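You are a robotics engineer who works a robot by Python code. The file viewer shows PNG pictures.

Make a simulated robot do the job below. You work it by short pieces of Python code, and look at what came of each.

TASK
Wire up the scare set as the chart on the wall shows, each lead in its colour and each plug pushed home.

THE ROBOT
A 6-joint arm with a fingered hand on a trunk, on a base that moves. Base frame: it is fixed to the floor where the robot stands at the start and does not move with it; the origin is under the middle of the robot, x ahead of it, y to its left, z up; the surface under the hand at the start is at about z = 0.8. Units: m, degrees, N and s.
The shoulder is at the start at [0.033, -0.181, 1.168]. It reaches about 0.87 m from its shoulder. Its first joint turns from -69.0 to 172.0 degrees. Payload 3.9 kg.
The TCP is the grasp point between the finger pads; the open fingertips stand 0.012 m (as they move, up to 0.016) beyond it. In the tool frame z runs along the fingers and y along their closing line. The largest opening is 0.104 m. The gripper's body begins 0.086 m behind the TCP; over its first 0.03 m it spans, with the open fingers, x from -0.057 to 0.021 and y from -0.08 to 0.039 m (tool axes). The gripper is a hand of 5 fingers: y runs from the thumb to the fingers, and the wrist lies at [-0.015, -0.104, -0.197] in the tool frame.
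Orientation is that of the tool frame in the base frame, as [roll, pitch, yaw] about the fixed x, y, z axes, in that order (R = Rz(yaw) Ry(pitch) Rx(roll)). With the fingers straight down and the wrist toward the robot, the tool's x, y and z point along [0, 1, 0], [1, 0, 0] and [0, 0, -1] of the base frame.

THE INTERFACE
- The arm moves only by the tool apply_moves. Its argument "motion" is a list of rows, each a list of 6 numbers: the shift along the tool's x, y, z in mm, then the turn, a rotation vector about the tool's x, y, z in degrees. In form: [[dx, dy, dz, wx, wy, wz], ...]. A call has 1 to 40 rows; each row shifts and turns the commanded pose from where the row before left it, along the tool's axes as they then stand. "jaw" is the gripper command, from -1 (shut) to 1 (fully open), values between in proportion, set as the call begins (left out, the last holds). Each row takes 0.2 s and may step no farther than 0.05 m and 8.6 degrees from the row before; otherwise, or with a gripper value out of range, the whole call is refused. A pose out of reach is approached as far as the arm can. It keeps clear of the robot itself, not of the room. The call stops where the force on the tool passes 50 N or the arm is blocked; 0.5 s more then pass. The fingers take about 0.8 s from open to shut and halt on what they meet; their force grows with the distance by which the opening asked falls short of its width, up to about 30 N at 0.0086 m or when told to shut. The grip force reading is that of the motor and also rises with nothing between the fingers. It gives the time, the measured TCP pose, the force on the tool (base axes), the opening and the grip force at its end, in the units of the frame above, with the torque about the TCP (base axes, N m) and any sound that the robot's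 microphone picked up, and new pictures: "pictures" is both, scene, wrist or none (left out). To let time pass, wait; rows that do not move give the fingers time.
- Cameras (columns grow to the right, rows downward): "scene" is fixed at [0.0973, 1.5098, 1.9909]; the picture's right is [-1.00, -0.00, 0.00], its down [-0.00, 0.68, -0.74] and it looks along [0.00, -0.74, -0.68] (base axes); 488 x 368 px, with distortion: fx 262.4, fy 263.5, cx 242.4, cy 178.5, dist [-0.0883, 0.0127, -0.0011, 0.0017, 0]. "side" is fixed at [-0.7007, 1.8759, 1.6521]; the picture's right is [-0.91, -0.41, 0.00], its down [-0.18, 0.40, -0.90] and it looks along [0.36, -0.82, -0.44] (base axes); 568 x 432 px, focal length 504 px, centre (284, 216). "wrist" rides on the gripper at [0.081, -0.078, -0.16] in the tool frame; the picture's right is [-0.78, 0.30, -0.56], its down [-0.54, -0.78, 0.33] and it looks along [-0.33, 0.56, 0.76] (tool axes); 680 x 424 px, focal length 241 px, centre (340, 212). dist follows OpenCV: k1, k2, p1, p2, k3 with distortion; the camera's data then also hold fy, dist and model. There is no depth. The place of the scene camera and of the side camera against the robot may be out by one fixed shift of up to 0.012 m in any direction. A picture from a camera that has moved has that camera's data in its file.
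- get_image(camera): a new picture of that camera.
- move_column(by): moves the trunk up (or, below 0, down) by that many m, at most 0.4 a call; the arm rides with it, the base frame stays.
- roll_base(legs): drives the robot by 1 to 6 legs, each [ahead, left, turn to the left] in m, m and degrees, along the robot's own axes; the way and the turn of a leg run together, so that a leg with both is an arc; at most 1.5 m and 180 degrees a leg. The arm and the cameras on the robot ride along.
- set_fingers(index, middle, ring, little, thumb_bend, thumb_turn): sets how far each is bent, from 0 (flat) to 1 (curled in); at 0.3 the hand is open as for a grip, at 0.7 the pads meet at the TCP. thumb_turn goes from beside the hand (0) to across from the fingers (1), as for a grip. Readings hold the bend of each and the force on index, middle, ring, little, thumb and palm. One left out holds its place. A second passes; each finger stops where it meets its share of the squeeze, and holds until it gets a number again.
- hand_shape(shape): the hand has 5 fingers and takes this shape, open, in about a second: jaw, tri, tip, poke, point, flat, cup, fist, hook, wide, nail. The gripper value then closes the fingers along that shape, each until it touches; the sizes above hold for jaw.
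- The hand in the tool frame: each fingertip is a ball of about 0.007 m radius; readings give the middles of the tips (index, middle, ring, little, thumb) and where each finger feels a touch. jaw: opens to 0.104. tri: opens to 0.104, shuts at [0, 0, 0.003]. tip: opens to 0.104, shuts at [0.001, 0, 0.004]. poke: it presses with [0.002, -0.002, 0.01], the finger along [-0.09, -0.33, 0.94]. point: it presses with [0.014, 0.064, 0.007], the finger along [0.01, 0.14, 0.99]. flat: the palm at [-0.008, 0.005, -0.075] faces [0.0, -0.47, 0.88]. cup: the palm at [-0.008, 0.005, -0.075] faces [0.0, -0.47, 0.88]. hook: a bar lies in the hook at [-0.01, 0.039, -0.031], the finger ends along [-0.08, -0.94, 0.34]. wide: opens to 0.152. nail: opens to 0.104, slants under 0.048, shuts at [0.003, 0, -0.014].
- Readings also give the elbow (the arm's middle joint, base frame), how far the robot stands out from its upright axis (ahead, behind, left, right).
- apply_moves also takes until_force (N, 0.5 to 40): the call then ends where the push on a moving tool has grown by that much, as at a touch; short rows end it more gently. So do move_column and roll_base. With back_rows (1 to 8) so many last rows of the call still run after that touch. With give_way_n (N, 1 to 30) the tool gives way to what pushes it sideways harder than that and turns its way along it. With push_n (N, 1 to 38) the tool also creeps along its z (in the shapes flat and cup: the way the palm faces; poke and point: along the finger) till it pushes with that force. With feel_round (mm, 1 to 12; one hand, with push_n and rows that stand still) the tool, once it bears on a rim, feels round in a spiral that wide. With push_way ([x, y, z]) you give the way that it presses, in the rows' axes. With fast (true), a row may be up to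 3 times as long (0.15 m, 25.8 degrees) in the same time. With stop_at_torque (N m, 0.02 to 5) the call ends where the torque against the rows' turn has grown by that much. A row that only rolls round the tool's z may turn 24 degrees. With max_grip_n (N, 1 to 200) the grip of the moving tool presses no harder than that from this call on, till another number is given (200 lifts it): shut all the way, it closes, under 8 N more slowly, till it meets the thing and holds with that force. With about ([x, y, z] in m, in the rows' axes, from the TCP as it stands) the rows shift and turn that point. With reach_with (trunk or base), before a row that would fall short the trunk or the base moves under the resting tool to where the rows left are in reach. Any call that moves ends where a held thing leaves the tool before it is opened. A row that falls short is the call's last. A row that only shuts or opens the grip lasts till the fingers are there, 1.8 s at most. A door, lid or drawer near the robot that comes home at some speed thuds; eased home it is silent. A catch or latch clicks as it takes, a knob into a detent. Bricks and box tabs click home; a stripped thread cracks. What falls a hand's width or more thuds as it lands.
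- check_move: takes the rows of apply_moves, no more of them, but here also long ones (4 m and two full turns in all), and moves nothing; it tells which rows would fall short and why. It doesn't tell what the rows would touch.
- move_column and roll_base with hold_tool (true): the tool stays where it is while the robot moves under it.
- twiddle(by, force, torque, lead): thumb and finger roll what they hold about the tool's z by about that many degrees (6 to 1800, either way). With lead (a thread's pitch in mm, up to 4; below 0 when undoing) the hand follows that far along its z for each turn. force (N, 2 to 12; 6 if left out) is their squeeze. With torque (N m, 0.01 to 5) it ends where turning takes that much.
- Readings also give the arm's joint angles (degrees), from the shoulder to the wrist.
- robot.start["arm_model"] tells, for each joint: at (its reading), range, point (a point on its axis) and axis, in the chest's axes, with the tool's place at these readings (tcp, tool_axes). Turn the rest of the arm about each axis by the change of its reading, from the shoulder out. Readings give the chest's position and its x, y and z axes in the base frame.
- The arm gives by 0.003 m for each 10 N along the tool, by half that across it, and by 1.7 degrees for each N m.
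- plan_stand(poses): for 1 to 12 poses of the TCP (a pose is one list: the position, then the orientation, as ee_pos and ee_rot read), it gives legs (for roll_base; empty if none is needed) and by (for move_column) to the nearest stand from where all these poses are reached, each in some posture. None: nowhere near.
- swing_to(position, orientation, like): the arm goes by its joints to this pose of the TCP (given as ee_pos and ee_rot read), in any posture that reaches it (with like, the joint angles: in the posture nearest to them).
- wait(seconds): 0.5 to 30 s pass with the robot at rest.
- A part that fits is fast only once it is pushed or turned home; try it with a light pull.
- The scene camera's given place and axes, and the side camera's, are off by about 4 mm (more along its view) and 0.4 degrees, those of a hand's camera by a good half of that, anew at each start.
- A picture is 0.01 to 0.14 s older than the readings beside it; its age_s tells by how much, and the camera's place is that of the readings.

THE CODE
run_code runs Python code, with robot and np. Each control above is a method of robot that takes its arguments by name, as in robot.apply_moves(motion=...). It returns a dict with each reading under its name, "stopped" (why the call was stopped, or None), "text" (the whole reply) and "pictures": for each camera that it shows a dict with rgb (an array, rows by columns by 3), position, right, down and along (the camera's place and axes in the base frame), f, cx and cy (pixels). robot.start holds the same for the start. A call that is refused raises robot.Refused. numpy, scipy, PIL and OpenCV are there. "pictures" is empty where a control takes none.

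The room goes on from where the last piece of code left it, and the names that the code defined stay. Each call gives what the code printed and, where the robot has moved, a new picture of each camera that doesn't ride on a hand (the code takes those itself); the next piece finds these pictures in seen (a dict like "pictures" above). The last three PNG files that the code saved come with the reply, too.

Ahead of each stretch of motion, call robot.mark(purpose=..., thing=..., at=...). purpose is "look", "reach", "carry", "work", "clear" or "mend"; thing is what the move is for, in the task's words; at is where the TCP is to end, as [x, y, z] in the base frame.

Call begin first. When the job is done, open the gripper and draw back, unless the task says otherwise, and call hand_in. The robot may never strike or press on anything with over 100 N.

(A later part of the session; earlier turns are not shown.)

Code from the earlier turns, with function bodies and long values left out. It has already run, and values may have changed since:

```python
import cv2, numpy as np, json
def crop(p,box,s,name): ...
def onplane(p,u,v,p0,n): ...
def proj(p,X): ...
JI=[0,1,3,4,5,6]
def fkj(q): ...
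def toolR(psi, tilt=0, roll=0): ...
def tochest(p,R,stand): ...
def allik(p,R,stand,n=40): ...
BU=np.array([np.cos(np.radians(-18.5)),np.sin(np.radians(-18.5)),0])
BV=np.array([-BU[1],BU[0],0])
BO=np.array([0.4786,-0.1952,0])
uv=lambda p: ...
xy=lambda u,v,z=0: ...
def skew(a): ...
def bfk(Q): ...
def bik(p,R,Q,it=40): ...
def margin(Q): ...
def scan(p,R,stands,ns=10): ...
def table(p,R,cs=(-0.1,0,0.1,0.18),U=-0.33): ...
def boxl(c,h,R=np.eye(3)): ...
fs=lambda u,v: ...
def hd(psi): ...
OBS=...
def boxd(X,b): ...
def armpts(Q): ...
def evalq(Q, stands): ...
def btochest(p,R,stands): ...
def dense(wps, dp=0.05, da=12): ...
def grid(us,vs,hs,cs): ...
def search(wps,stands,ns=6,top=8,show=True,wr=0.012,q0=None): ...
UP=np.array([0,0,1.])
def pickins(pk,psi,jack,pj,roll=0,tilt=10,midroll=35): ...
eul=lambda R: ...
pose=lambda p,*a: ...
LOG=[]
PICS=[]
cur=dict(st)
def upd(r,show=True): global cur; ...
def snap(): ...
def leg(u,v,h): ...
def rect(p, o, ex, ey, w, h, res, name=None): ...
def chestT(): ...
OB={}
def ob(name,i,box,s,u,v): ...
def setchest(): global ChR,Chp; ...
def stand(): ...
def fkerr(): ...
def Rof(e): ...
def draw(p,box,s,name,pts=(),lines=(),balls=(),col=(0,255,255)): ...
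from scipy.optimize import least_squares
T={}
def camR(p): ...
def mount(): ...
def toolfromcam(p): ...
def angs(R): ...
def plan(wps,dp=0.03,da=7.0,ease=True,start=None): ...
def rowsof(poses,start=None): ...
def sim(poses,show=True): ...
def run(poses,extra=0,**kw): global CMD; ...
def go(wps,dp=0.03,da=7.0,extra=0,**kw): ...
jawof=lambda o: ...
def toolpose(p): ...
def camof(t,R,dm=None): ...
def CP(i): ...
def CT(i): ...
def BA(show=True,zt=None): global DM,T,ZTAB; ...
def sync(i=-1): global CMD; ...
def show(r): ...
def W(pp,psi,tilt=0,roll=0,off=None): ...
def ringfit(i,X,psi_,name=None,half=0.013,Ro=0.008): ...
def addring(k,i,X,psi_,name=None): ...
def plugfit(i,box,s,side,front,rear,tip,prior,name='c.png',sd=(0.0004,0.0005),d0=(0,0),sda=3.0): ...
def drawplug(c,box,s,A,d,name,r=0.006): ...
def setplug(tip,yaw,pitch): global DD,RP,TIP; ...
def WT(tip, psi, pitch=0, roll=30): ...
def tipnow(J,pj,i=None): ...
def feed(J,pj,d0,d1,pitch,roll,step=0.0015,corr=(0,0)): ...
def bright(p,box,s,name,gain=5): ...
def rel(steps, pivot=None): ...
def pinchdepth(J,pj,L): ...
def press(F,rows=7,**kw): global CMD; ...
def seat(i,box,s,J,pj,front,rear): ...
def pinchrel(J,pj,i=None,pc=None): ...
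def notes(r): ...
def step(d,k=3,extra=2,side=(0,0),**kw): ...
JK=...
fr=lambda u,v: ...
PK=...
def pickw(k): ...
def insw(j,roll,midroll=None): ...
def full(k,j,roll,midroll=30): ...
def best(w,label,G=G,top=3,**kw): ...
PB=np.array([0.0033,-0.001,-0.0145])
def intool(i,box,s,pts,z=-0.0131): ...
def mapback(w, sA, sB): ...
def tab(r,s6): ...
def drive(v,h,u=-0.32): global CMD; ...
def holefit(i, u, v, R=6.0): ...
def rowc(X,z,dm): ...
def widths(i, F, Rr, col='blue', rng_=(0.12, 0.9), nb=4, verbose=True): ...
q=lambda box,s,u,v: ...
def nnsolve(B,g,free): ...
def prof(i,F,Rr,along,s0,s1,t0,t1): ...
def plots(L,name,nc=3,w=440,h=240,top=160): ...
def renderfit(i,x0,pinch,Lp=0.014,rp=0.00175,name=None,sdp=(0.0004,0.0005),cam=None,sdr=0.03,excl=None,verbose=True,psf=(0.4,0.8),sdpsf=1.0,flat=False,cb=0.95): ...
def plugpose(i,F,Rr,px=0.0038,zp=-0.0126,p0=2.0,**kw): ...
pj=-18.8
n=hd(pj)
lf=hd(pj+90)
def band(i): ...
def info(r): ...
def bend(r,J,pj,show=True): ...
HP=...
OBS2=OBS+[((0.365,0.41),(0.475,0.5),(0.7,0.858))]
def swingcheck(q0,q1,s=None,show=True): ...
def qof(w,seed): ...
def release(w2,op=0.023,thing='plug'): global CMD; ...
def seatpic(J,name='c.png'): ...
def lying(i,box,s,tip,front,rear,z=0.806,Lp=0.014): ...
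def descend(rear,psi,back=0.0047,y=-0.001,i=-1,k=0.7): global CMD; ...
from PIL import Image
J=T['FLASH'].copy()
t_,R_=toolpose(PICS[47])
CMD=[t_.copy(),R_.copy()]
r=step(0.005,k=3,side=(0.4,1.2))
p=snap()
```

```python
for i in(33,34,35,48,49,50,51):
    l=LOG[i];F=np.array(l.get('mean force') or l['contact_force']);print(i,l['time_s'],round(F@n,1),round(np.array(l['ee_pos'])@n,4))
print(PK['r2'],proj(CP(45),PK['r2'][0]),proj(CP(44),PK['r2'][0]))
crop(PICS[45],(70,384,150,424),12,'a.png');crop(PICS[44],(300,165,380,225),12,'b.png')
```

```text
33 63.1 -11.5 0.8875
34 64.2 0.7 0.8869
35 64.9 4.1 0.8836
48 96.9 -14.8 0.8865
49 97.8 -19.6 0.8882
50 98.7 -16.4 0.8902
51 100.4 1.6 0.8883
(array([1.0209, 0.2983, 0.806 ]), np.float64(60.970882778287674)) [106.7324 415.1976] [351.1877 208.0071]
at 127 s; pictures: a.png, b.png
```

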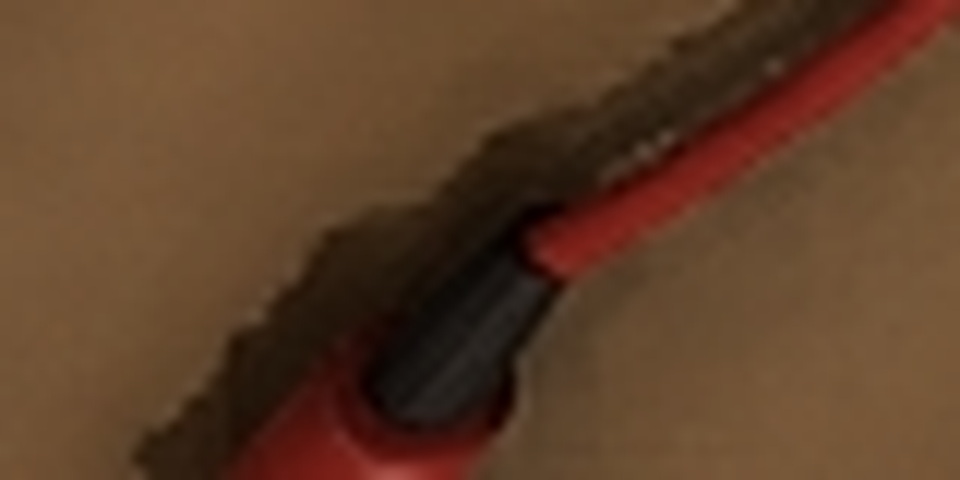

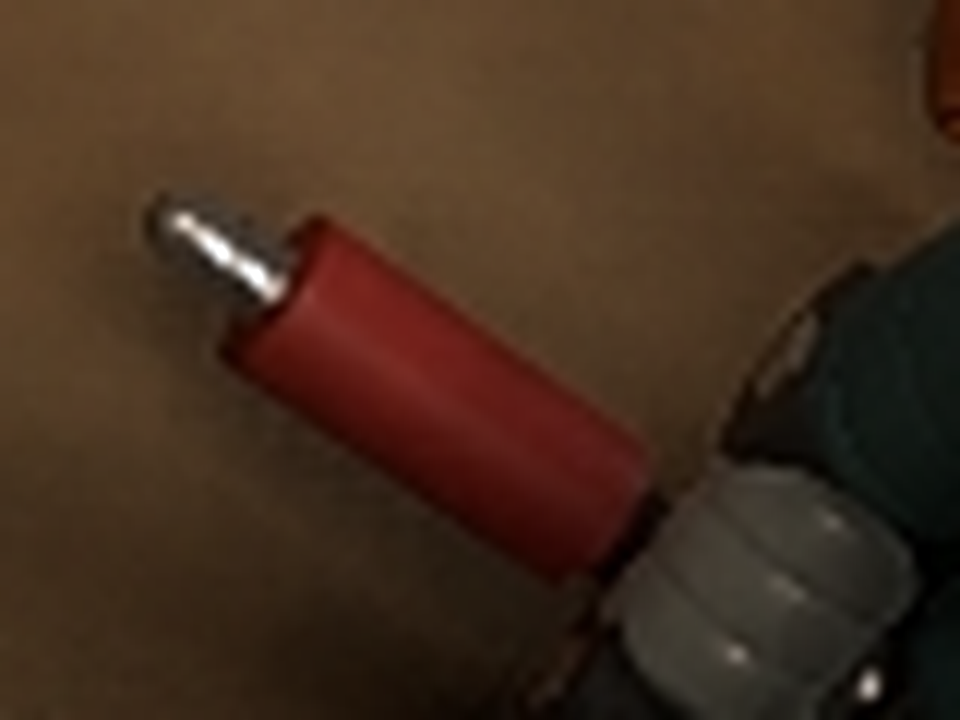

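```python
robot.mark(purpose='work',thing='red plug in FLASH, light pull',at=(CMD[0]-0.009*n).tolist())
r=step(-0.0092,k=4,side=(-0.8,-1));tipnow(J,pj);show(r)
rear,psi=lying(44,(300,165,380,225),12,(150,212),(275,292),(605,522),Lp=0.0095);print(uv(rear))
pk=rear-0.0047*hd(psi)
hov=W(pk+0.032*UP,psi,0,-1,PB)
v1=W(J-0.10*n+0.055*UP+0.015*lf,pj+6,0,20,PB)
v2=W(xy(0.30,0.56,0.905),pj+45,0,8,PB)
p,R=np.array(cur['ee_pos']),Rof(cur['ee_rot']);zt=R[:,2];a=angs(R)
P=plan([(p-0.024*zt-0.004*n,*a),v1,v2,hov],dp=0.025,start=(p-0.006*zt,R));Q=sim(P)
P2=P+plan([W(pk,psi,0,-1,PB)],dp=0.008,start=P[-1]);Q=sim(P2)
print(np.c_[[uv(x+Rr@PB) for x,Rr in P2],[ (x+Rr@PB)[2] for x,Rr in P2],np.stack(evalq(Q,np.tile(stand(),(len(Q),1))),1)].round(3))
```

```text
t 127.8 stop None pos [0.9744, 0.1105, 0.8391] rot [-154.8, -0.5, -21.2] F [1.6, -1.3, -0.7] T [-0.01, 0.02, 0.03] open 0.0007 grip 12.0 q [14.1, 41.3, 0.0, 61.0, 30.2, -88.3, 125.8] 
  meas-cmd mm [ 0.8 -0.1 -0.3] angs [-21.    0.6  25.2] tips [[0.0042, 0.0061, -0.0131], [-0.0076, -0.0032, -0.0571], [0.0036, -0.0093, -0.0159]] ff [10.2, 0.1, 0.1, 0.0, 9.7, 0.0]
  touch [[0.0053, 0.0026, -0.0113], None, None, None, [0.005, -0.0035, -0.012]]
  tip vs jack: depth 9.8 left 1.1 up 1.7 | axis yaw -0.1 pitch 0.1 | F along 1.8 left -0.8 up 0.2
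{'finger forces': [10.2, 0.1, 0.1, 0.0, 9.7, 0.0], 'touch': [[0.0053, 0.0026, -0.0113], None, None, None, [0.005, -0.0035, -0.012]], 'mean force': [1.48, -1.36, 0.18], 'bend': [0.76, 1.0, 1.0, 1.0, 0.5, 1.0]} [[0.0042, 0.0061, -0.0131], [0.0036, -0.0093, -0.0159]]
rear [1.0205 0.2992 0.806 ] heading 62.2 pin,body 0.0098 0.0281
[0.357  0.6408]
rows 17 min margin,sv,room,own [9.3104 0.0629 0.0926 0.0564] max step 9.6 end [ 18.  17.  61. -18. -60.  64.]
rows 23 min margin,sv,room,own [9.3104 0.0629 0.0926 0.0533] max step 9.6 end [ 20.  16.  52. -21. -53.  67.]
[[ 0.374  0.434  0.868 25.068  0.063  0.093  0.123]
 [ 0.359  0.432  0.885 22.174  0.065  0.104  0.13 ]
 [ 0.338  0.438  0.895 19.366  0.066  0.125  0.133]
 [ 0.318  0.448  0.903 15.97   0.065  0.149  0.132]
 [ 0.307  0.468  0.905 11.597  0.07   0.167  0.122]
 [ 0.303  0.487  0.905  9.597  0.077  0.17   0.111]
 [ 0.301  0.504  0.905  9.31   0.083  0.174  0.102]
 [ 0.3    0.521  0.905 10.183  0.09   0.177  0.093]
 [ 0.299  0.536  0.905 11.918  0.096  0.178  0.086]
 [ 0.299  0.55   0.905 14.332  0.101  0.175  0.079]
 [ 0.301  0.564  0.905 17.387  0.106  0.173  0.073]
 [ 0.305  0.578  0.9   21.895  0.111  0.166  0.068]
 [ 0.313  0.592  0.89  27.876  0.114  0.155  0.064]
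 [ 0.324  0.606  0.876 35.05   0.115  0.141  0.06 ]
 [ 0.336  0.619  0.861 40.287  0.111  0.124  0.058]
 [ 0.349  0.631  0.846 39.799  0.104  0.108  0.057]
 [ 0.356  0.636  0.838 39.657  0.099  0.099  0.056]
 [ 0.356  0.636  0.835 39.541  0.098  0.099  0.056]
 [ 0.356  0.636  0.828 39.314  0.095  0.097  0.055]
 [ 0.356  0.636  0.822 39.09   0.092  0.095  0.055]
 [ 0.356  0.636  0.816 38.869  0.089  0.094  0.054]
 [ 0.356  0.636  0.809 38.652  0.086  0.093  0.054]
 [ 0.356  0.636  0.806 38.545  0.084  0.093  0.053]]
at 128 s; pictures: scene, side
```

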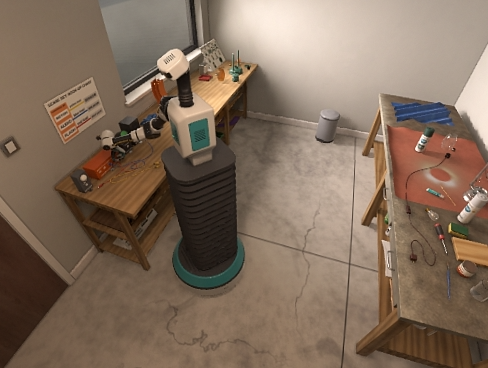

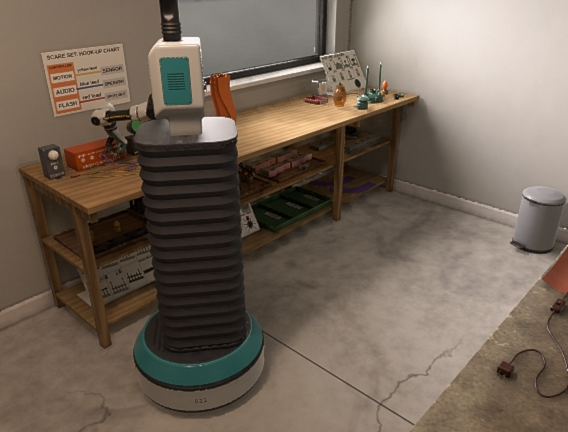

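```python
def handclear(P):
    H=np.array([x+HP@Rr.T for x,Rr in P]);B=np.stack([(H-BO)@BU,(H-BO)@BV,H[...,2]],-1);return np.min([boxd(B,b) for b in OBS2],0).min(1)
print(HP.round(3).tolist(),OBS2);print(handclear(P2).round(3))
def release(w2,op=0.023,thing='plug',nxt=None,dp=0.025):
    global CMD
    CMD=[np.array(cur['ee_pos']),Rof(cur['ee_rot'])];p,R=CMD;n=hd(pj);a=angs(R)
    zt=R[:,2];w1=(p-0.024*zt-0.004*n,*a)
    P=[(p,R)]*2+[(p-0.006*zt,R)]+plan([w1]+w2,dp=dp,start=(p-0.006*zt,R));assert sim(P) is not None
    robot.mark(purpose='clear' if nxt is None else 'reach',thing=thing if nxt is None else nxt,at=w2[-1][0].tolist())
    return run(P,jaw=jawof(op))
v1=W(J-0.095*n+0.055*UP+0.015*lf,pj+8,0,20,PB)
v2=W(xy(0.312,0.56,0.90),pj+50,0,8,PB)
r=release([v1,v2,hov],op=0.020,thing='red plug in FLASH',nxt='second red plug');notes(r);show(r)
p=snap();crop(p,(260,180,400,320),8,'a.png');Image.fromarray(p['rgb']).resize((1360,848),Image.LANCZOS).save('b.png')
```

```text
[[0.002, 0.02, -0.014], [0.002, -0.02, -0.014], [0.006, 0.04, -0.04], [-0.05, 0.03, -0.04], [0.015, 0.02, -0.075], [-0.05, 0.02, -0.075], [0.081, -0.078, -0.16], [0.0, -0.045, -0.03]] [((0.413, 0.51), (0.093, 0.2), (0.7, 0.99)), ((0.4, 0.5), (0.235, 0.32), (0.7, 0.98)), ((0.409, 0.53), (0.355, 0.61), (0.7, 0.892)), ((0.41, 0.49), (0.67, 0.75), (0.7, 0.935)), ((0.42, 0.56), (-0.42, -0.28), (0.7, 1.11)), ((0.66, 1), (-2, 2), (0, 2)), ((0, 1), (-2, 0.8), (0, 0.8)), ((0.365, 0.41), (0.475, 0.5), (0.7, 0.858))]
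[0.03  0.043 0.056 0.072 0.074 0.071 0.071 0.071 0.072 0.077 0.081 0.074 0.061 0.046 0.032 0.024 0.025 0.025 0.025 0.021 0.015 0.008 0.005]
rows 19 min margin,sv,room,own [11.1889  0.0608  0.0868  0.0564] max step 9.9 end [ 18.  17.  61. -18. -60.  64.]
t 132.9 stop None pos [1.0179, 0.2931, 0.8234] rot [179.0, 0.1, 62.3] F [0.3, -0.6, 0.1] T [-0.02, -0.02, -0.01] open 0.0205 grip 0.1 q [17.7, 16.8, 0.0, 62.4, -18.1, -60.5, 64.2] 
  meas-cmd mm [ 0.   1.5 -0.1] angs [62.3 -0.1 -1. ] tips [[0.0015, 0.0183, -0.0124], [-0.008, -0.0043, -0.0473], [0.0031, -0.0181, -0.0153]] ff [0.1, 0.0, 0.0, 0.0, 0.0, 0.1]
{'finger forces': [0.1, 0.0, 0.0, 0.0, 0.0, 0.1], 'touch': None, 'mean force': None, 'bend': [0.72, 0.93, 0.95, 0.96, 0.5, 1.0]} [[0.0015, 0.0183, -0.0124], [0.0031, -0.0181, -0.0153]]
pic 51
at 133 s; pictures: scene, side, a.png, b.png
```

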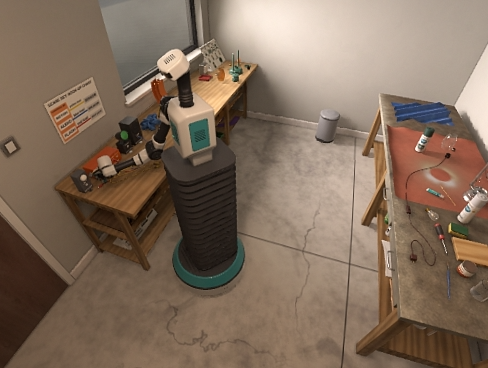

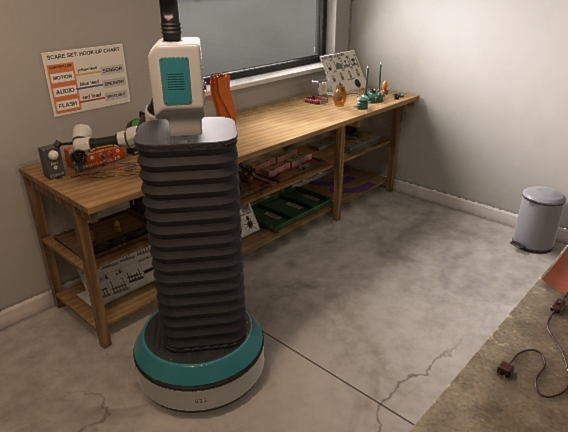

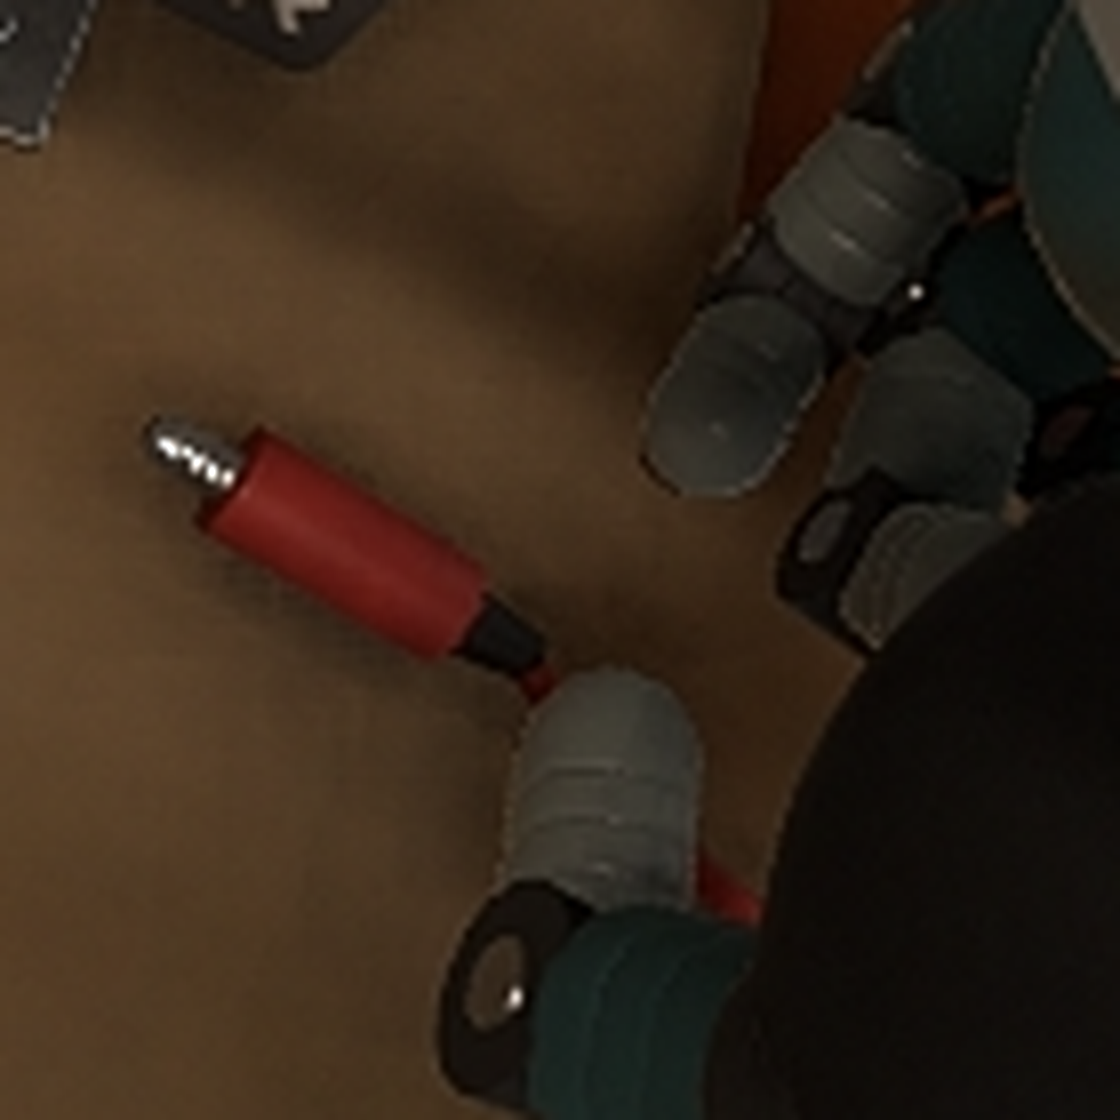

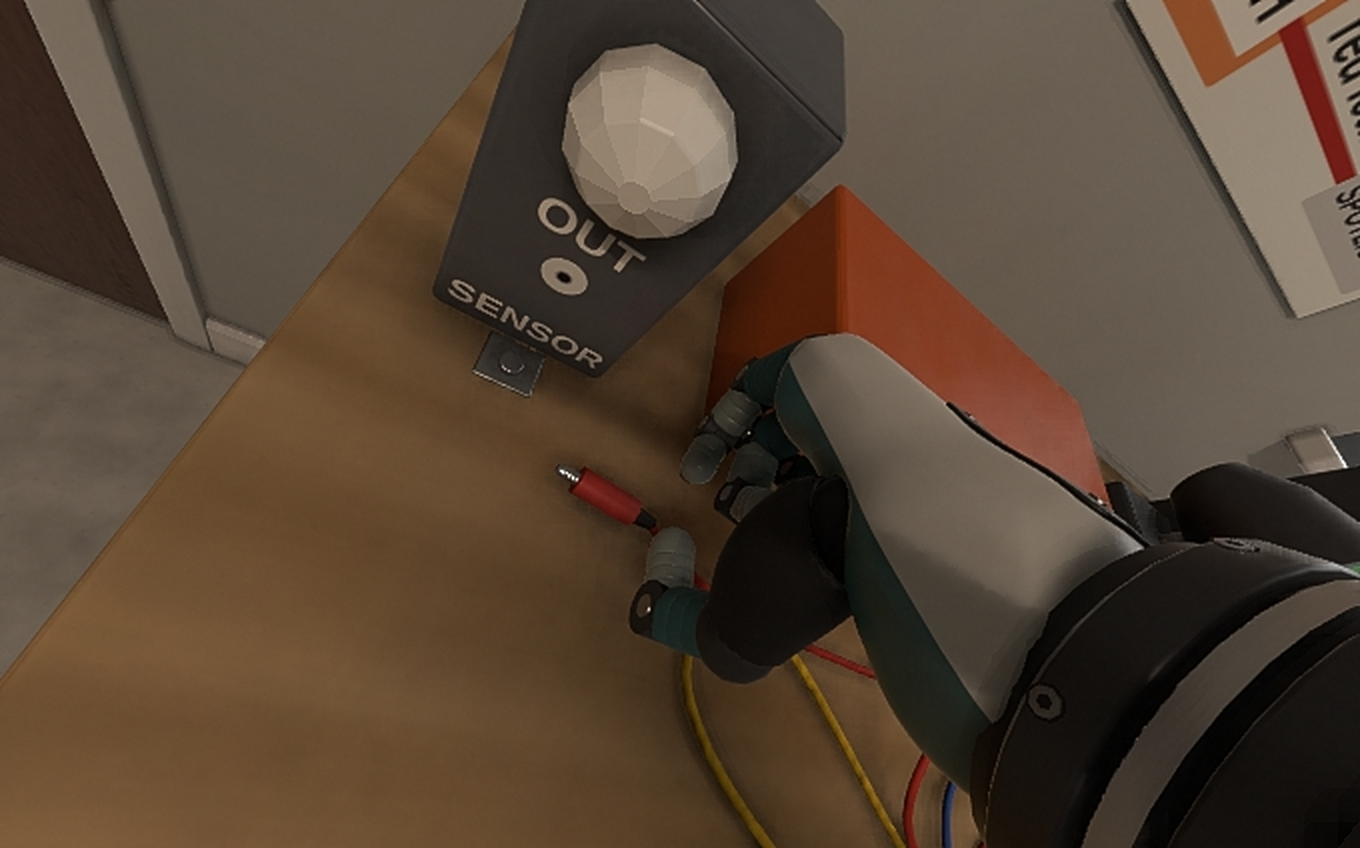

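```python
u,v=proj(CP(51),T['SENS']);u,v,_=holefit(51,u,v);OB['SENS'].append((51,u,v));BA(show=['SENS'],zt=(0.7999,0.0005))
rear,psi=lying(51,(260,180,400,320),8,(147,430),(233,478),(462,627),Lp=0.0095)
robot.mark(purpose='reach',thing='second red plug',at=[*(rear-0.008*hd(psi))[:2],0.792])
r=descend(rear,psi,back=0.0052,y=-0.0015)
```

```text
cost 27.1 n 148 mount mm [ 0.1 -1.5  2. ] deg [-0.12  0.13 -0.01] sd [0.4 0.5 0.6] table 0.8 0.4
SENS [1.0935 0.3452 0.8502] [0.6 0.4 0.7] [(40, 0.1, -0.0), (1, 0.0, -0.1), (41, -0.0, -0.2), (51, 0.0, 0.0)]
rear [1.0206 0.2987 0.806 ] heading 60.4 pin,body 0.0098 0.0288
rows 5 min margin,sv,room,own [38.5234  0.0854  0.0927  0.0533] max step 2.2 end [ 20.  16.  53. -21. -55.  68.]
t 134.1 stop None pos [1.0178, 0.291, 0.7945] rot [179.1, 0.2, 60.4] F [0.6, -0.3, -0.1] T [0.0, 0.0, -0.03] open 0.0205 grip 0.1 q [20.0, 15.8, 0.0, 53.7, -20.9, -55.6, 68.2] 
  meas-cmd mm [-0.1  0.6 -1. ] angs [60.4 -0.2 -0.9] tips [[0.0015, 0.0183, -0.0124], [-0.008, -0.0043, -0.0473], [0.0031, -0.0181, -0.0153]] ff [0.0, 0.1, 0.1, 0.0, 0.0, 0.0]
t 135.1 stop None pos [1.0184, 0.2902, 0.7933] rot [179.0, 0.2, 60.4] F [1.4, -0.4, 1.6] T [0.0, -0.02, 0.0] open 0.0202 grip 0.0 q [20.0, 15.7, 0.0, 53.2, -21.3, -55.0, 68.6] 
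{'finger forces': [2.5, 0.0, 0.0, 0.0, 0.1, 0.0], 'touch': [[0.0061, 0.0132, -0.007], None, None, None, None], 'mean force': [0.13, 0.06, 1.42], 'bend': [0.72, 0.93, 0.95, 0.96, 0.5, 1.0]} [[0.0019, 0.017, -0.0136], [0.0031, -0.0181, -0.0153]]
pic 52
at 135 s; pictures: scene, side, a.png
```

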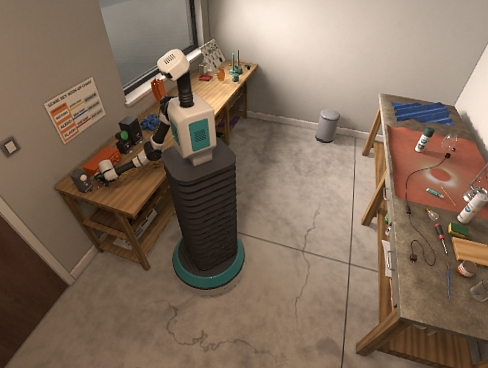

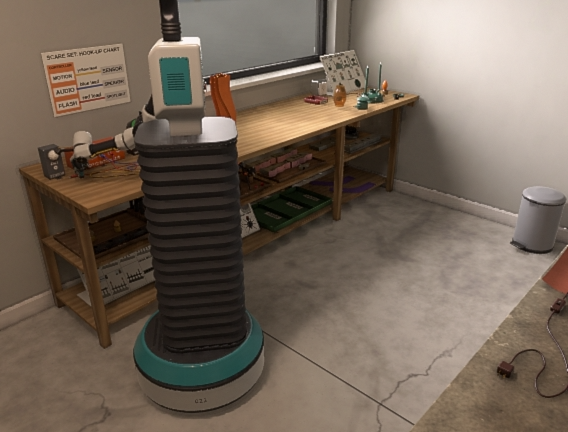

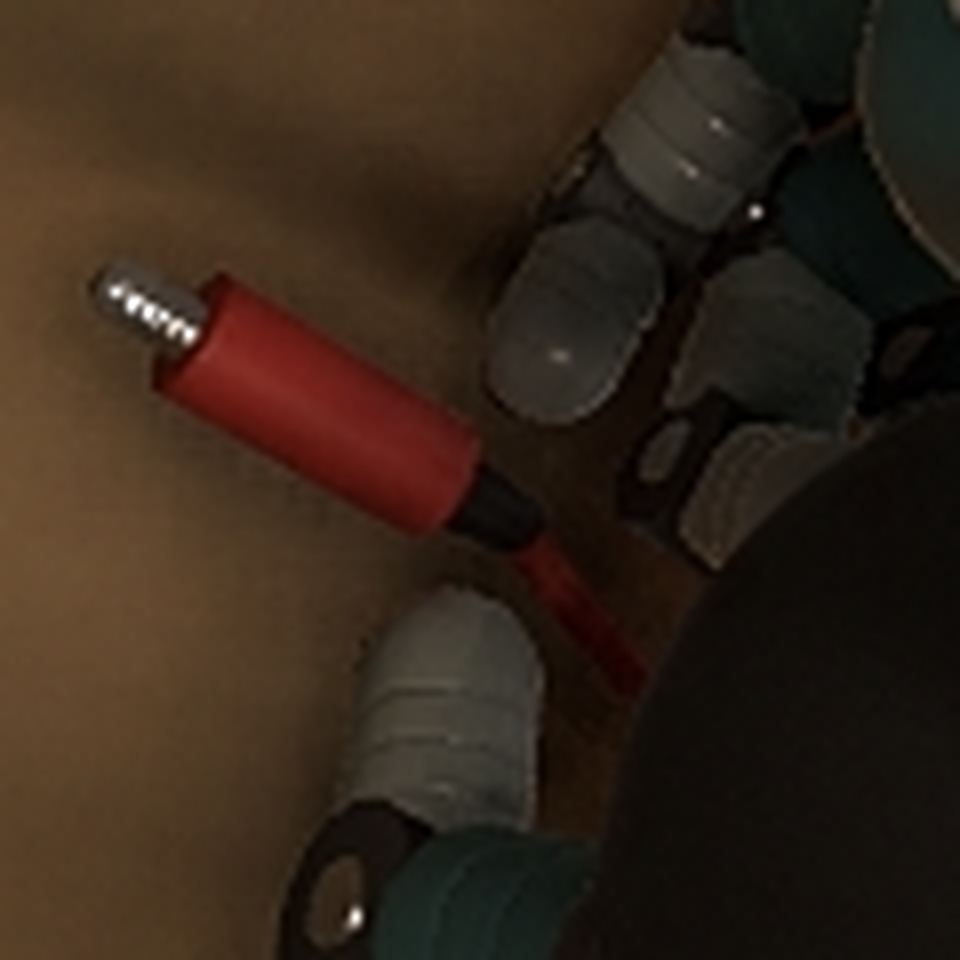

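```python
r=upd(robot.apply_moves(motion=[[0.2,0.5,0,0,0,0]]+[[0]*6]*5,push_n=3,jaw=-1,max_grip_n=6));show(r);notes(r)
p=snap();crop(p,(280,190,400,310),8,'a.png')
CMD=[toolpose(p)[0]-0.001*UP,CMD[1]]
print(JK['SPOT'],uv(JK['SPOT']))
Gs=grid([-0.32],np.arange(0.26,0.56,0.03),[20,25,30,32,37,42],[0])
for rl in(20,25,30,35):
    rr=best(insw('SPOT',rl),'SPOT roll %d'%rl,G=Gs,top=3)
rr=best(insw('SPOT',25),'here',G=[tuple(stand())])
```

```text
t 136.8 stop None pos [1.0189, 0.2901, 0.7921] rot [179.1, 0.2, 60.4] F [-0.2, -1.2, 1.9] T [-0.01, -0.03, 0.0] open 0.0039 grip 6.7 q [20.2, 15.7, 0.0, 52.8, -21.3, -55.0, 68.6] 
{'finger forces': [6.2, 0.0, 0.1, 0.1, 3.9, 0.0], 'touch': [[0.0057, 0.0042, -0.013], None, None, None, [0.0041, -0.0055, -0.0135]], 'mean force': [0.31, -0.65, 2.9], 'bend': [0.76, 0.96, 0.98, 0.99, 0.5, 1.0]} [[0.0036, 0.0057, -0.0155], [0.0037, -0.0117, -0.0156]]
pic 53
[ 0.9537 -0.0642  0.8503] [0.409 0.275]
SPOT roll 20 57
   j5-1 j6+1 0.27 v 0.44 h 25 [  -7   58   81 -134   89  -53] [  33   45   30 -160   78  -82] [4.085 0.04  0.001 0.126]
   j5-1 j6+1 0.27 v 0.50 h 30 [ -38   80   79 -107   62  -47] [  19   55   30 -144   74  -84] [20.304  0.032  0.001  0.144]
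   j5-1 j6+1 0.27 v 0.47 h 30 [ -27   73   80 -115   72  -46] [  21   53   33 -147   76  -81] [17.321  0.046  0.001  0.141]
   j5+1 j6-1 0.30 v 0.41 h 20 [   6   29   90   15 -106  126] [ 46  25  22   1 -76 109] [8.863 0.018 0.002 0.08 ]
   j5+1 j6-1 0.30 v 0.32 h 25 [  10   22   88    9 -110  130] [ 46  22  22   0 -79 116] [5.397 0.019 0.001 0.071]
   j5+1 j6-1 0.28 v 0.47 h 20 [  -2   40   93   27 -101  129] [ 41  30  25   6 -76 105] [14.435  0.021  0.001  0.093]
SPOT roll 25 56
   j5-1 j6+1 0.44 v 0.50 h 25 [ -23   71   77 -114   70  -56] [  30   51   23 -148   71  -91] [15.862  0.03   0.002  0.137]
   j5-1 j6+1 0.44 v 0.47 h 25 [ -16   66   79 -121   76  -54] [  31   49   26 -150   74  -87] [13.77   0.036  0.002  0.133]
   j5-1 j6+1 0.44 v 0.44 h 25 [ -10   61   80 -127   82  -54] [  32   46   29 -153   76  -84] [11.123  0.04   0.002  0.129]
   j5+1 j6-1 0.44 v 0.47 h 20 [ -6  44  94  35 -96 131] [ 40  32  28  13 -76 103] [19.451  0.023  0.002  0.097]
   j5+1 j6-1 0.44 v 0.41 h 20 [   3   33   92   24 -103  129] [ 43  27  28   8 -78 107] [12.177  0.025  0.002  0.084]
   j5+1 j6-1 0.43 v 0.26 h 30 [  10   24   90   15 -108  137] [ 42  24  30   8 -82 119] [6.791 0.03  0.002 0.075]
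SPOT roll 30 57
   j5-1 j6+1 0.45 v 0.47 h 25 [ -20   69   77 -113   69  -57] [  30   50   24 -144   72  -91] [20.438  0.033  0.002  0.135]
   j5-1 j6+1 0.44 v 0.44 h 25 [ -14   64   79 -119   76  -55] [  31   47   27 -146   74  -88] [17.989  0.038  0.002  0.131]
   j5-1 j6+1 0.44 v 0.41 h 25 [  -8   59   80 -125   81  -54] [  32   45   28 -149   75  -85] [15.112  0.041  0.002  0.126]
   j5+1 j6-1 0.44 v 0.38 h 20 [   5   31   93   26 -101  129] [ 43  26  29  12 -78 107] [13.54   0.026  0.002  0.082]
   j5+1 j6-1 0.44 v 0.44 h 20 [ -4  43  95  37 -94 132] [ 39  31  31  18 -78 103] [20.574  0.027  0.002  0.095]
   j5+1 j6-1 0.44 v 0.29 h 25 [   9   24   91   19 -105  133] [ 43  23  30  11 -79 114] [10.142  0.029  0.002  0.074]
SPOT roll 35 54
   j5-1 j6+1 0.30 v 0.47 h 25 [ -24   71   76 -104   63  -61] [  31   50   20 -137   70  -96] [17.627  0.028  0.001  0.136]
   j5-1 j6+1 0.30 v 0.29 h 25 [   8   42   79 -140   91  -53] [  43   36   22 -155   73  -80] [8.525 0.03  0.001 0.106]
   j5-1 j6+1 0.29 v 0.35 h 20 [   7   44   78 -138   90  -59] [  47   35   15 -157   70  -87] [6.538 0.016 0.001 0.105]
   j5+1 j6-1 0.33 v 0.32 h 20 [  10   24   91   23 -102  129] [ 48  22  24  13 -75 108] [13.413  0.017  0.002  0.073]
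   j5+1 j6-1 0.31 v 0.47 h 20 [-12  53  96  51 -83 133] [ 39  36  28  26 -75  97] [26.496  0.019  0.002  0.106]
   j5+1 j6-1 0.30 v 0.26 h 25 [  11   22   90   21 -102  134] [ 45  22  28  14 -77 114] [12.606  0.024  0.001  0.071]
here 0
at 137 s; pictures: scene, side, a.png
```

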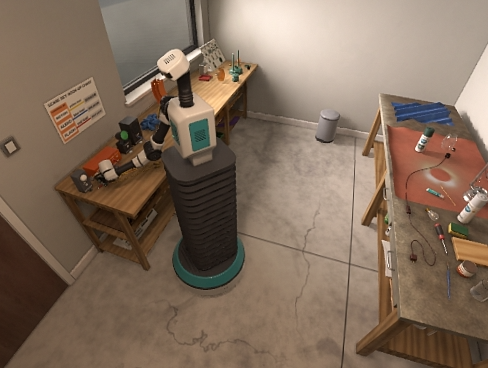

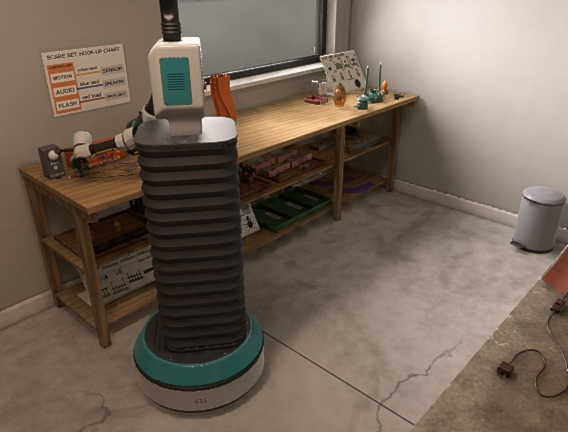

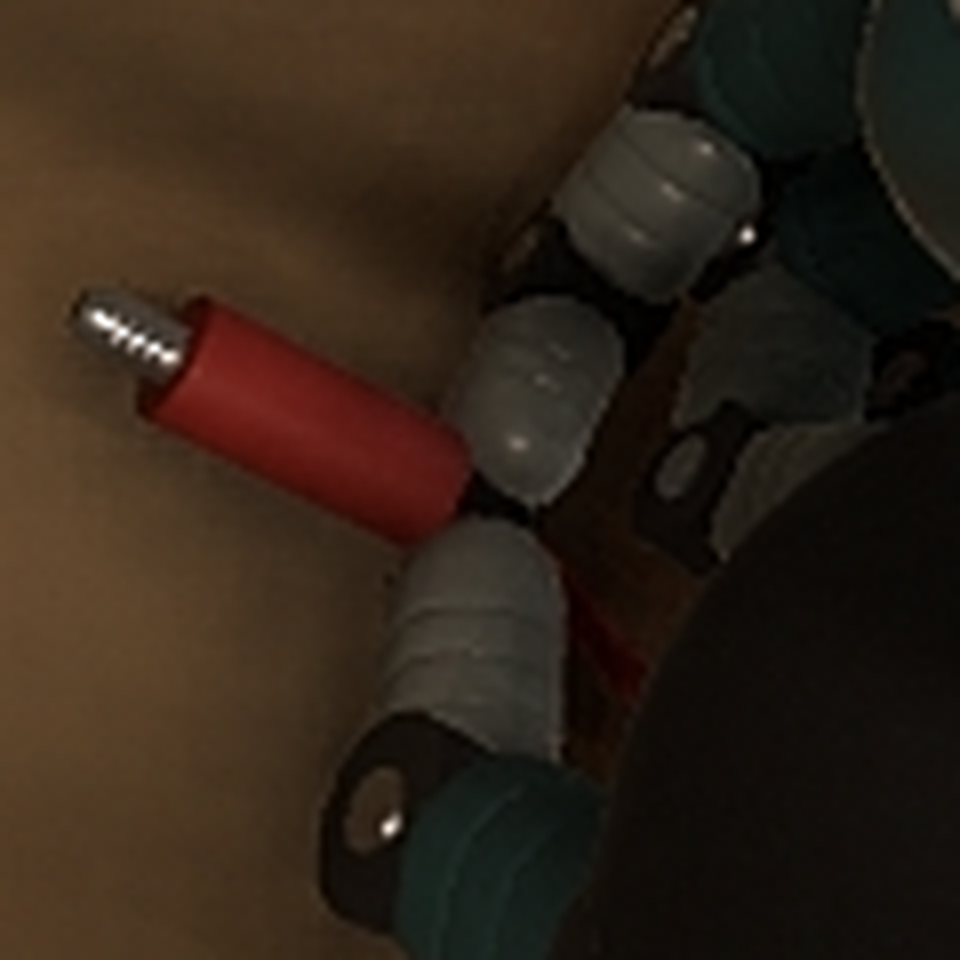

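```python
print(OBS)
S=JK['SPOT']
for i in range(len(PICS)):
    c=CP(i);X=S+0.09*UP+0.02*n;d=(X-c['position'])@c['along']
    if d>0.05:
        u,v=proj(c,X);u2,v2=proj(c,S)
        if 0<u<680 and 0<v<424:print(i,round(u),round(v),round(u2),round(v2),round(d,2),uv(c['position']),round(c['position'][2],3))
```

```text
[((0.413, 0.51), (0.093, 0.2), (0.7, 0.99)), ((0.4, 0.5), (0.235, 0.32), (0.7, 0.98)), ((0.409, 0.53), (0.355, 0.61), (0.7, 0.892)), ((0.41, 0.49), (0.67, 0.75), (0.7, 0.935)), ((0.42, 0.56), (-0.42, -0.28), (0.7, 1.11)), ((0.66, 1), (-2, 2), (0, 2)), ((0, 1), (-2, 0.8), (0, 0.8))]
1 409 288 366 294 0.4 [0.0987 0.282 ] 1.223
2 347 296 319 299 0.54 [0.0993 0.2815] 1.403
41 473 250 436 275 0.46 [0.2397 0.7398] 1.112
42 624 242 546 268 0.32 [0.2538 0.7314] 0.981
43 662 235 573 265 0.29 [0.2521 0.7344] 0.949
44 664 236 574 265 0.29 [0.2546 0.7326] 0.948
51 642 277 555 299 0.29 [0.291  0.7255] 0.98
52 675 263 578 290 0.27 [0.2953 0.7263] 0.951
53 678 265 579 290 0.27 [0.2966 0.726 ] 0.949
at 137 s; pictures: none, as the robot has not moved
```

```python
def boxlines(b):
    (u0,u1),(v0,v1),(z0,z1)=b;z0=max(z0,0.8)
    C=lambda u,v,z:xy(u,v,z)
    return [np.array([C(u0,v0,z),C(u1,v0,z),C(u1,v1,z),C(u0,v1,z),C(u0,v0,z)]) for z in(z0,z1)]+[np.array([C(u,v,z0),C(u,v,z1)]) for u in(u0,u1) for v in(v0,v1)]
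draw(CP(1),(340,240,460,340),9,'a.png',lines=boxlines(OBS[1]))
draw(CP(41),(410,200,530,300),9,'b.png',lines=boxlines(OBS[1]))
draw(CP(42),(520,170,680,300),7,'c.png',lines=boxlines(OBS[1]))
```

```text
at 137 s; pictures: a.png, b.png, c.png
```

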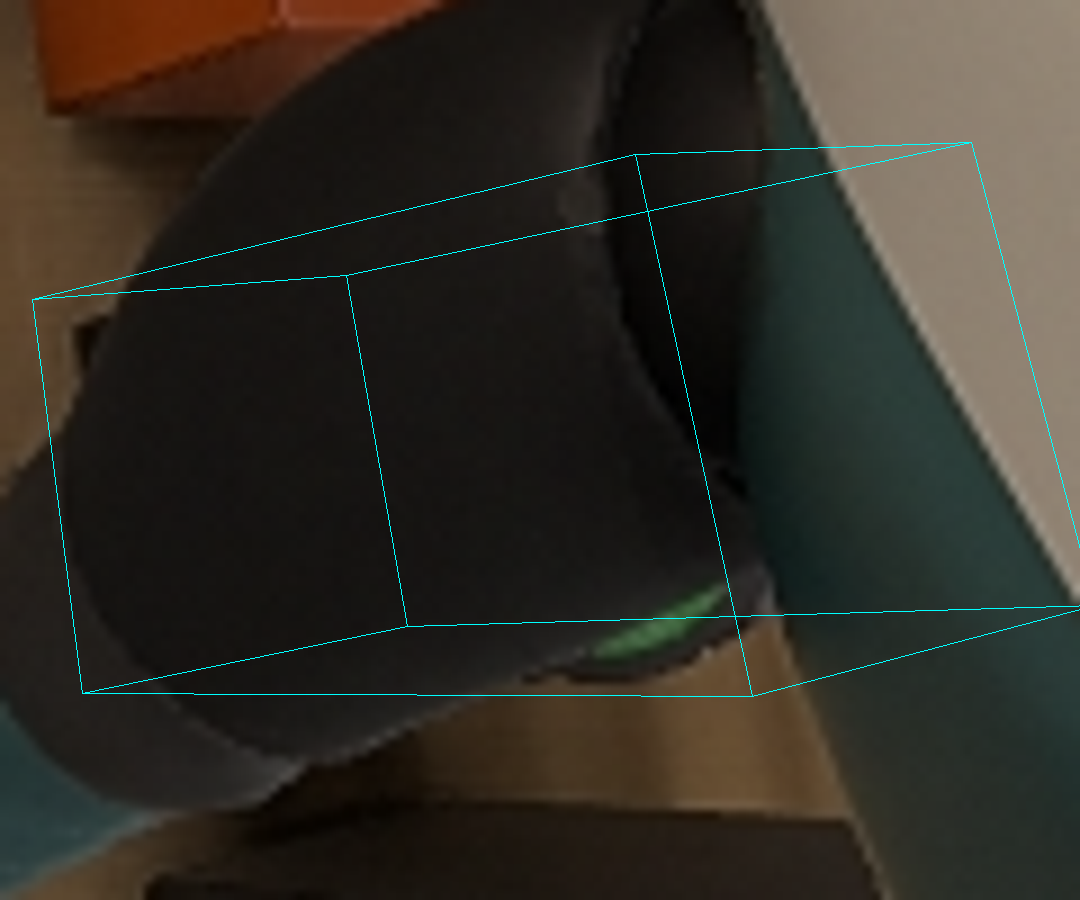

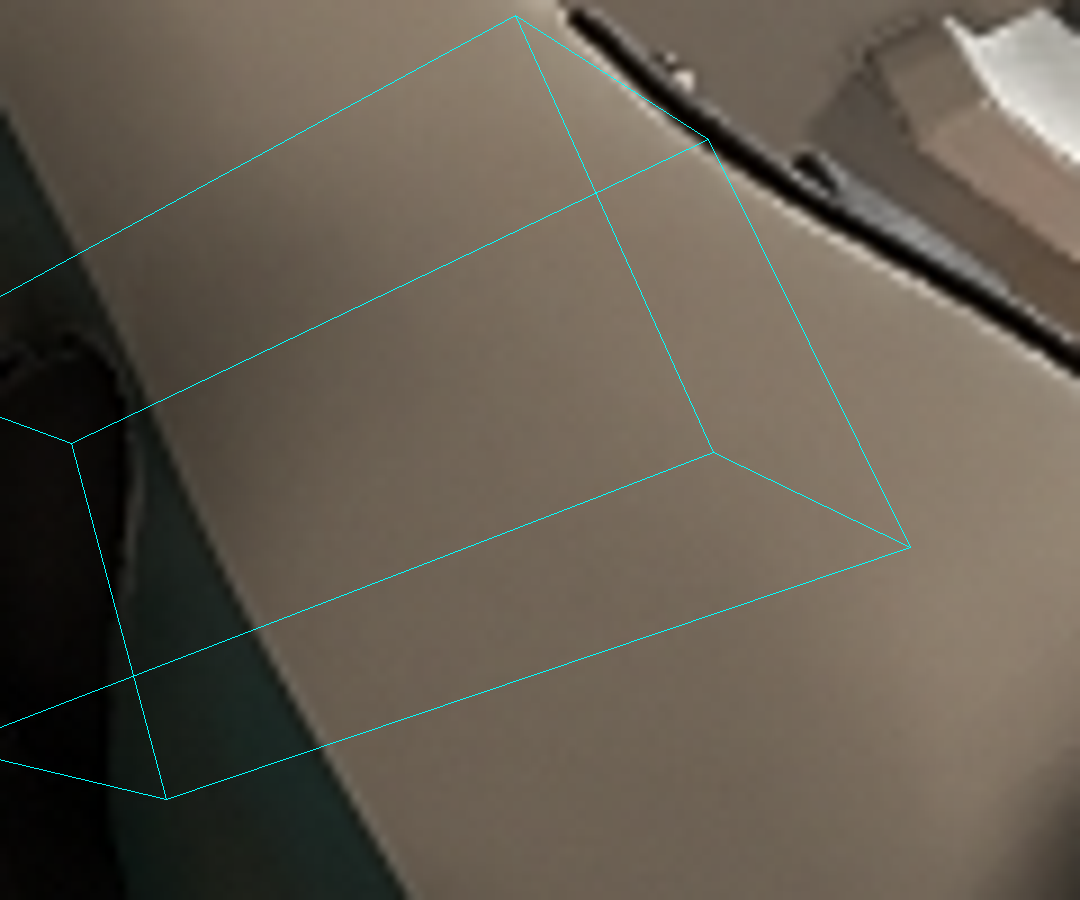

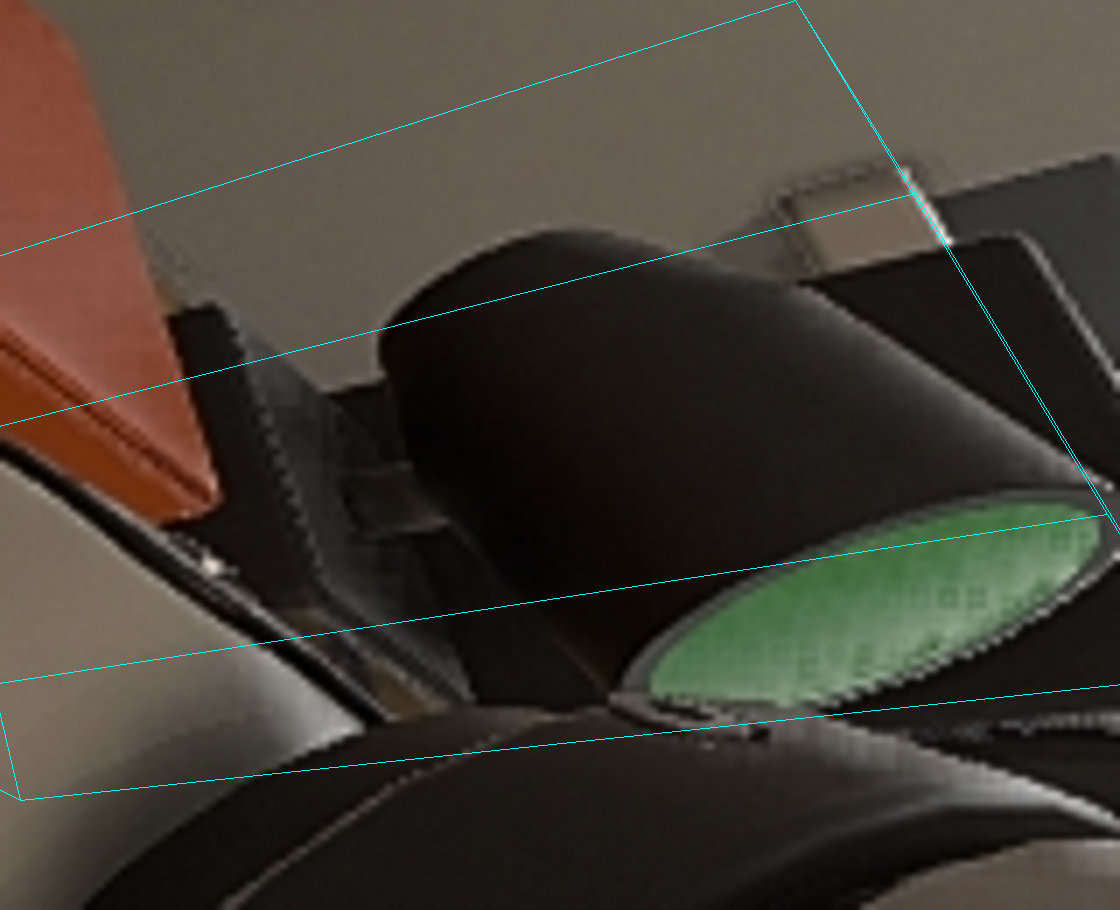

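```python
bx=(520,170,680,300)
rim=[(612,697),(660,625),(750,570),(870,520),(1000,492),(1090,488),(1100,575),(1000,640),(900,690),(830,708)]
c=CP(42)
def lens(x):
    C=xy(x[0],0.275,x[1]);ax=-n*np.cos(x[2])+UP*np.sin(x[2]);return C,ax
def res(x):
    C,ax=lens(x);return [np.linalg.norm(onplane(c,*q(bx,7,*p_),C,ax)-C)-x[3] for p_ in rim]
s=least_squares(res,[0.41,0.95,0.3,0.035]);print(s.x,np.degrees(s.x[2]),np.round(s.fun,4))
C,ax=lens(s.x);e=np.cross(ax,lf);print([(uv(C+k*s.x[3]*e),(C+k*s.x[3]*e)[2]) for k in(-1,1)])
for rl in(25,30):
  for v_,h_ in[(0.44,20),(0.42,25),(0.40,25),(0.38,25),(0.40,30),(0.38,30),(0.35,30),(0.32,30),(0.35,35),(0.32,35)]:
    rr=search(insw('SPOT',rl),[(*xy(-0.32,v_)[:2],h_,0)],q0=cur['joint angles'] if 0 else [-10,50,0,100,40,-90,145],show=False)
    if rr:print(rl,v_,h_,rr[0][2][JI].round(),rr[0][3][JI].round(),rr[0][4].round(3))
    else:print(rl,v_,h_,'none')
```

```text
[0.404  0.9482 0.3511 0.0374] 20.114176890846597 [-0.0021  0.0006  0.0012  0.0012 -0.0009 -0.0009 -0.0003 -0.0004  0.0022 -0.0006]
[(array([0.4169, 0.2749]), np.float64(0.9832641394492241)), (array([0.3912, 0.2751]), np.float64(0.913042267269889))]
25 0.44 20 [  -1.   39.   94.   29. -100.  130.] [ 41.  30.  29.  11. -78. 105.] [15.337  0.026  0.002  0.091]
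25 0.42 25 [ -8.  45.  98.  37. -96. 139.] [ 31.  34.  41.  18. -83. 110.] [18.736  0.042  0.002  0.102]
25 0.4 25 [ -5.  41.  97.  33. -99. 138.] [ 33.  32.  40.  16. -83. 111.] [15.506  0.042  0.002  0.097]
25 0.38 25 [  -1.   37.   96.   28. -102.  136.] [ 35.  30.  39.  14. -83. 112.] [12.866  0.041  0.002  0.092]
25 0.4 30 [-17.  53. 101.  44. -90. 149.] [ 23.  39.  49.  25. -85. 116.] [23.465  0.051  0.002  0.112]
25 0.38 30 [-12.  48. 101.  40. -95. 147.] [ 25.  37.  48.  22. -86. 116.] [19.887  0.051  0.002  0.108]
25 0.35 30 [  -6.   41.   99.   33. -101.  144.] [ 28.  33.  46.  19. -86. 117.] [14.423  0.05   0.002  0.1  ]
25 0.32 30 [  -0.   34.   96.   27. -104.  141.] [ 32.  30.  43.  15. -86. 118.] [10.573  0.047  0.002  0.093]
25 0.35 35 [-18.  53. 103.  45. -91. 155.] [ 19.  40.  54.  28. -87. 122.] [17.151  0.055  0.002  0.116]
25 0.32 35 [-10.  45. 101.  39. -98. 151.] [ 23.  37.  51.  24. -87. 123.] [16.927  0.054  0.002  0.108]
30 0.44 20 [ -4.  43.  95.  37. -94. 132.] [ 39.  31.  31.  18. -78. 103.] [20.589  0.027  0.002  0.095]
30 0.42 25 [-12.  50.  99.  45. -89. 141.] [ 29.  36.  43.  25. -82. 109.] [25.249  0.043  0.002  0.106]
30 0.4 25 [ -8.  45.  99.  40. -93. 140.] [ 31.  34.  43.  23. -82. 110.] [21.924  0.044  0.002  0.102]
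30 0.38 25 [ -5.  41.  98.  36. -96. 138.] [ 32.  32.  42.  21. -82. 111.] [18.543  0.043  0.002  0.097]
30 0.4 30 [-22.  59. 103.  52. -81. 151.] [ 20.  41.  51.  32. -83. 115.] [21.288  0.051  0.002  0.117]
30 0.38 30 [-17.  53. 102.  47. -87. 149.] [ 22.  39.  51.  30. -84. 116.] [23.11   0.052  0.002  0.113]
30 0.35 30 [-10.  46. 101.  41. -94. 146.] [ 26.  36.  49.  26. -85. 117.] [21.449  0.052  0.002  0.105]
30 0.32 30 [ -4.  39.  99.  35. -99. 144.] [ 30.  32.  46.  22. -85. 118.] [16.319  0.05   0.002  0.098]
30 0.35 35 [-24.  60. 105.  52. -81. 157.] [ 16.  43.  57.  35. -84. 122.] [14.53   0.049  0.002  0.121]
30 0.32 35 [-15.  51. 103.  46. -90. 154.] [ 20.  39.  55.  31. -85. 123.] [17.98   0.056  0.002  0.114]
at 137 s; pictures: none, as the robot has not moved
```

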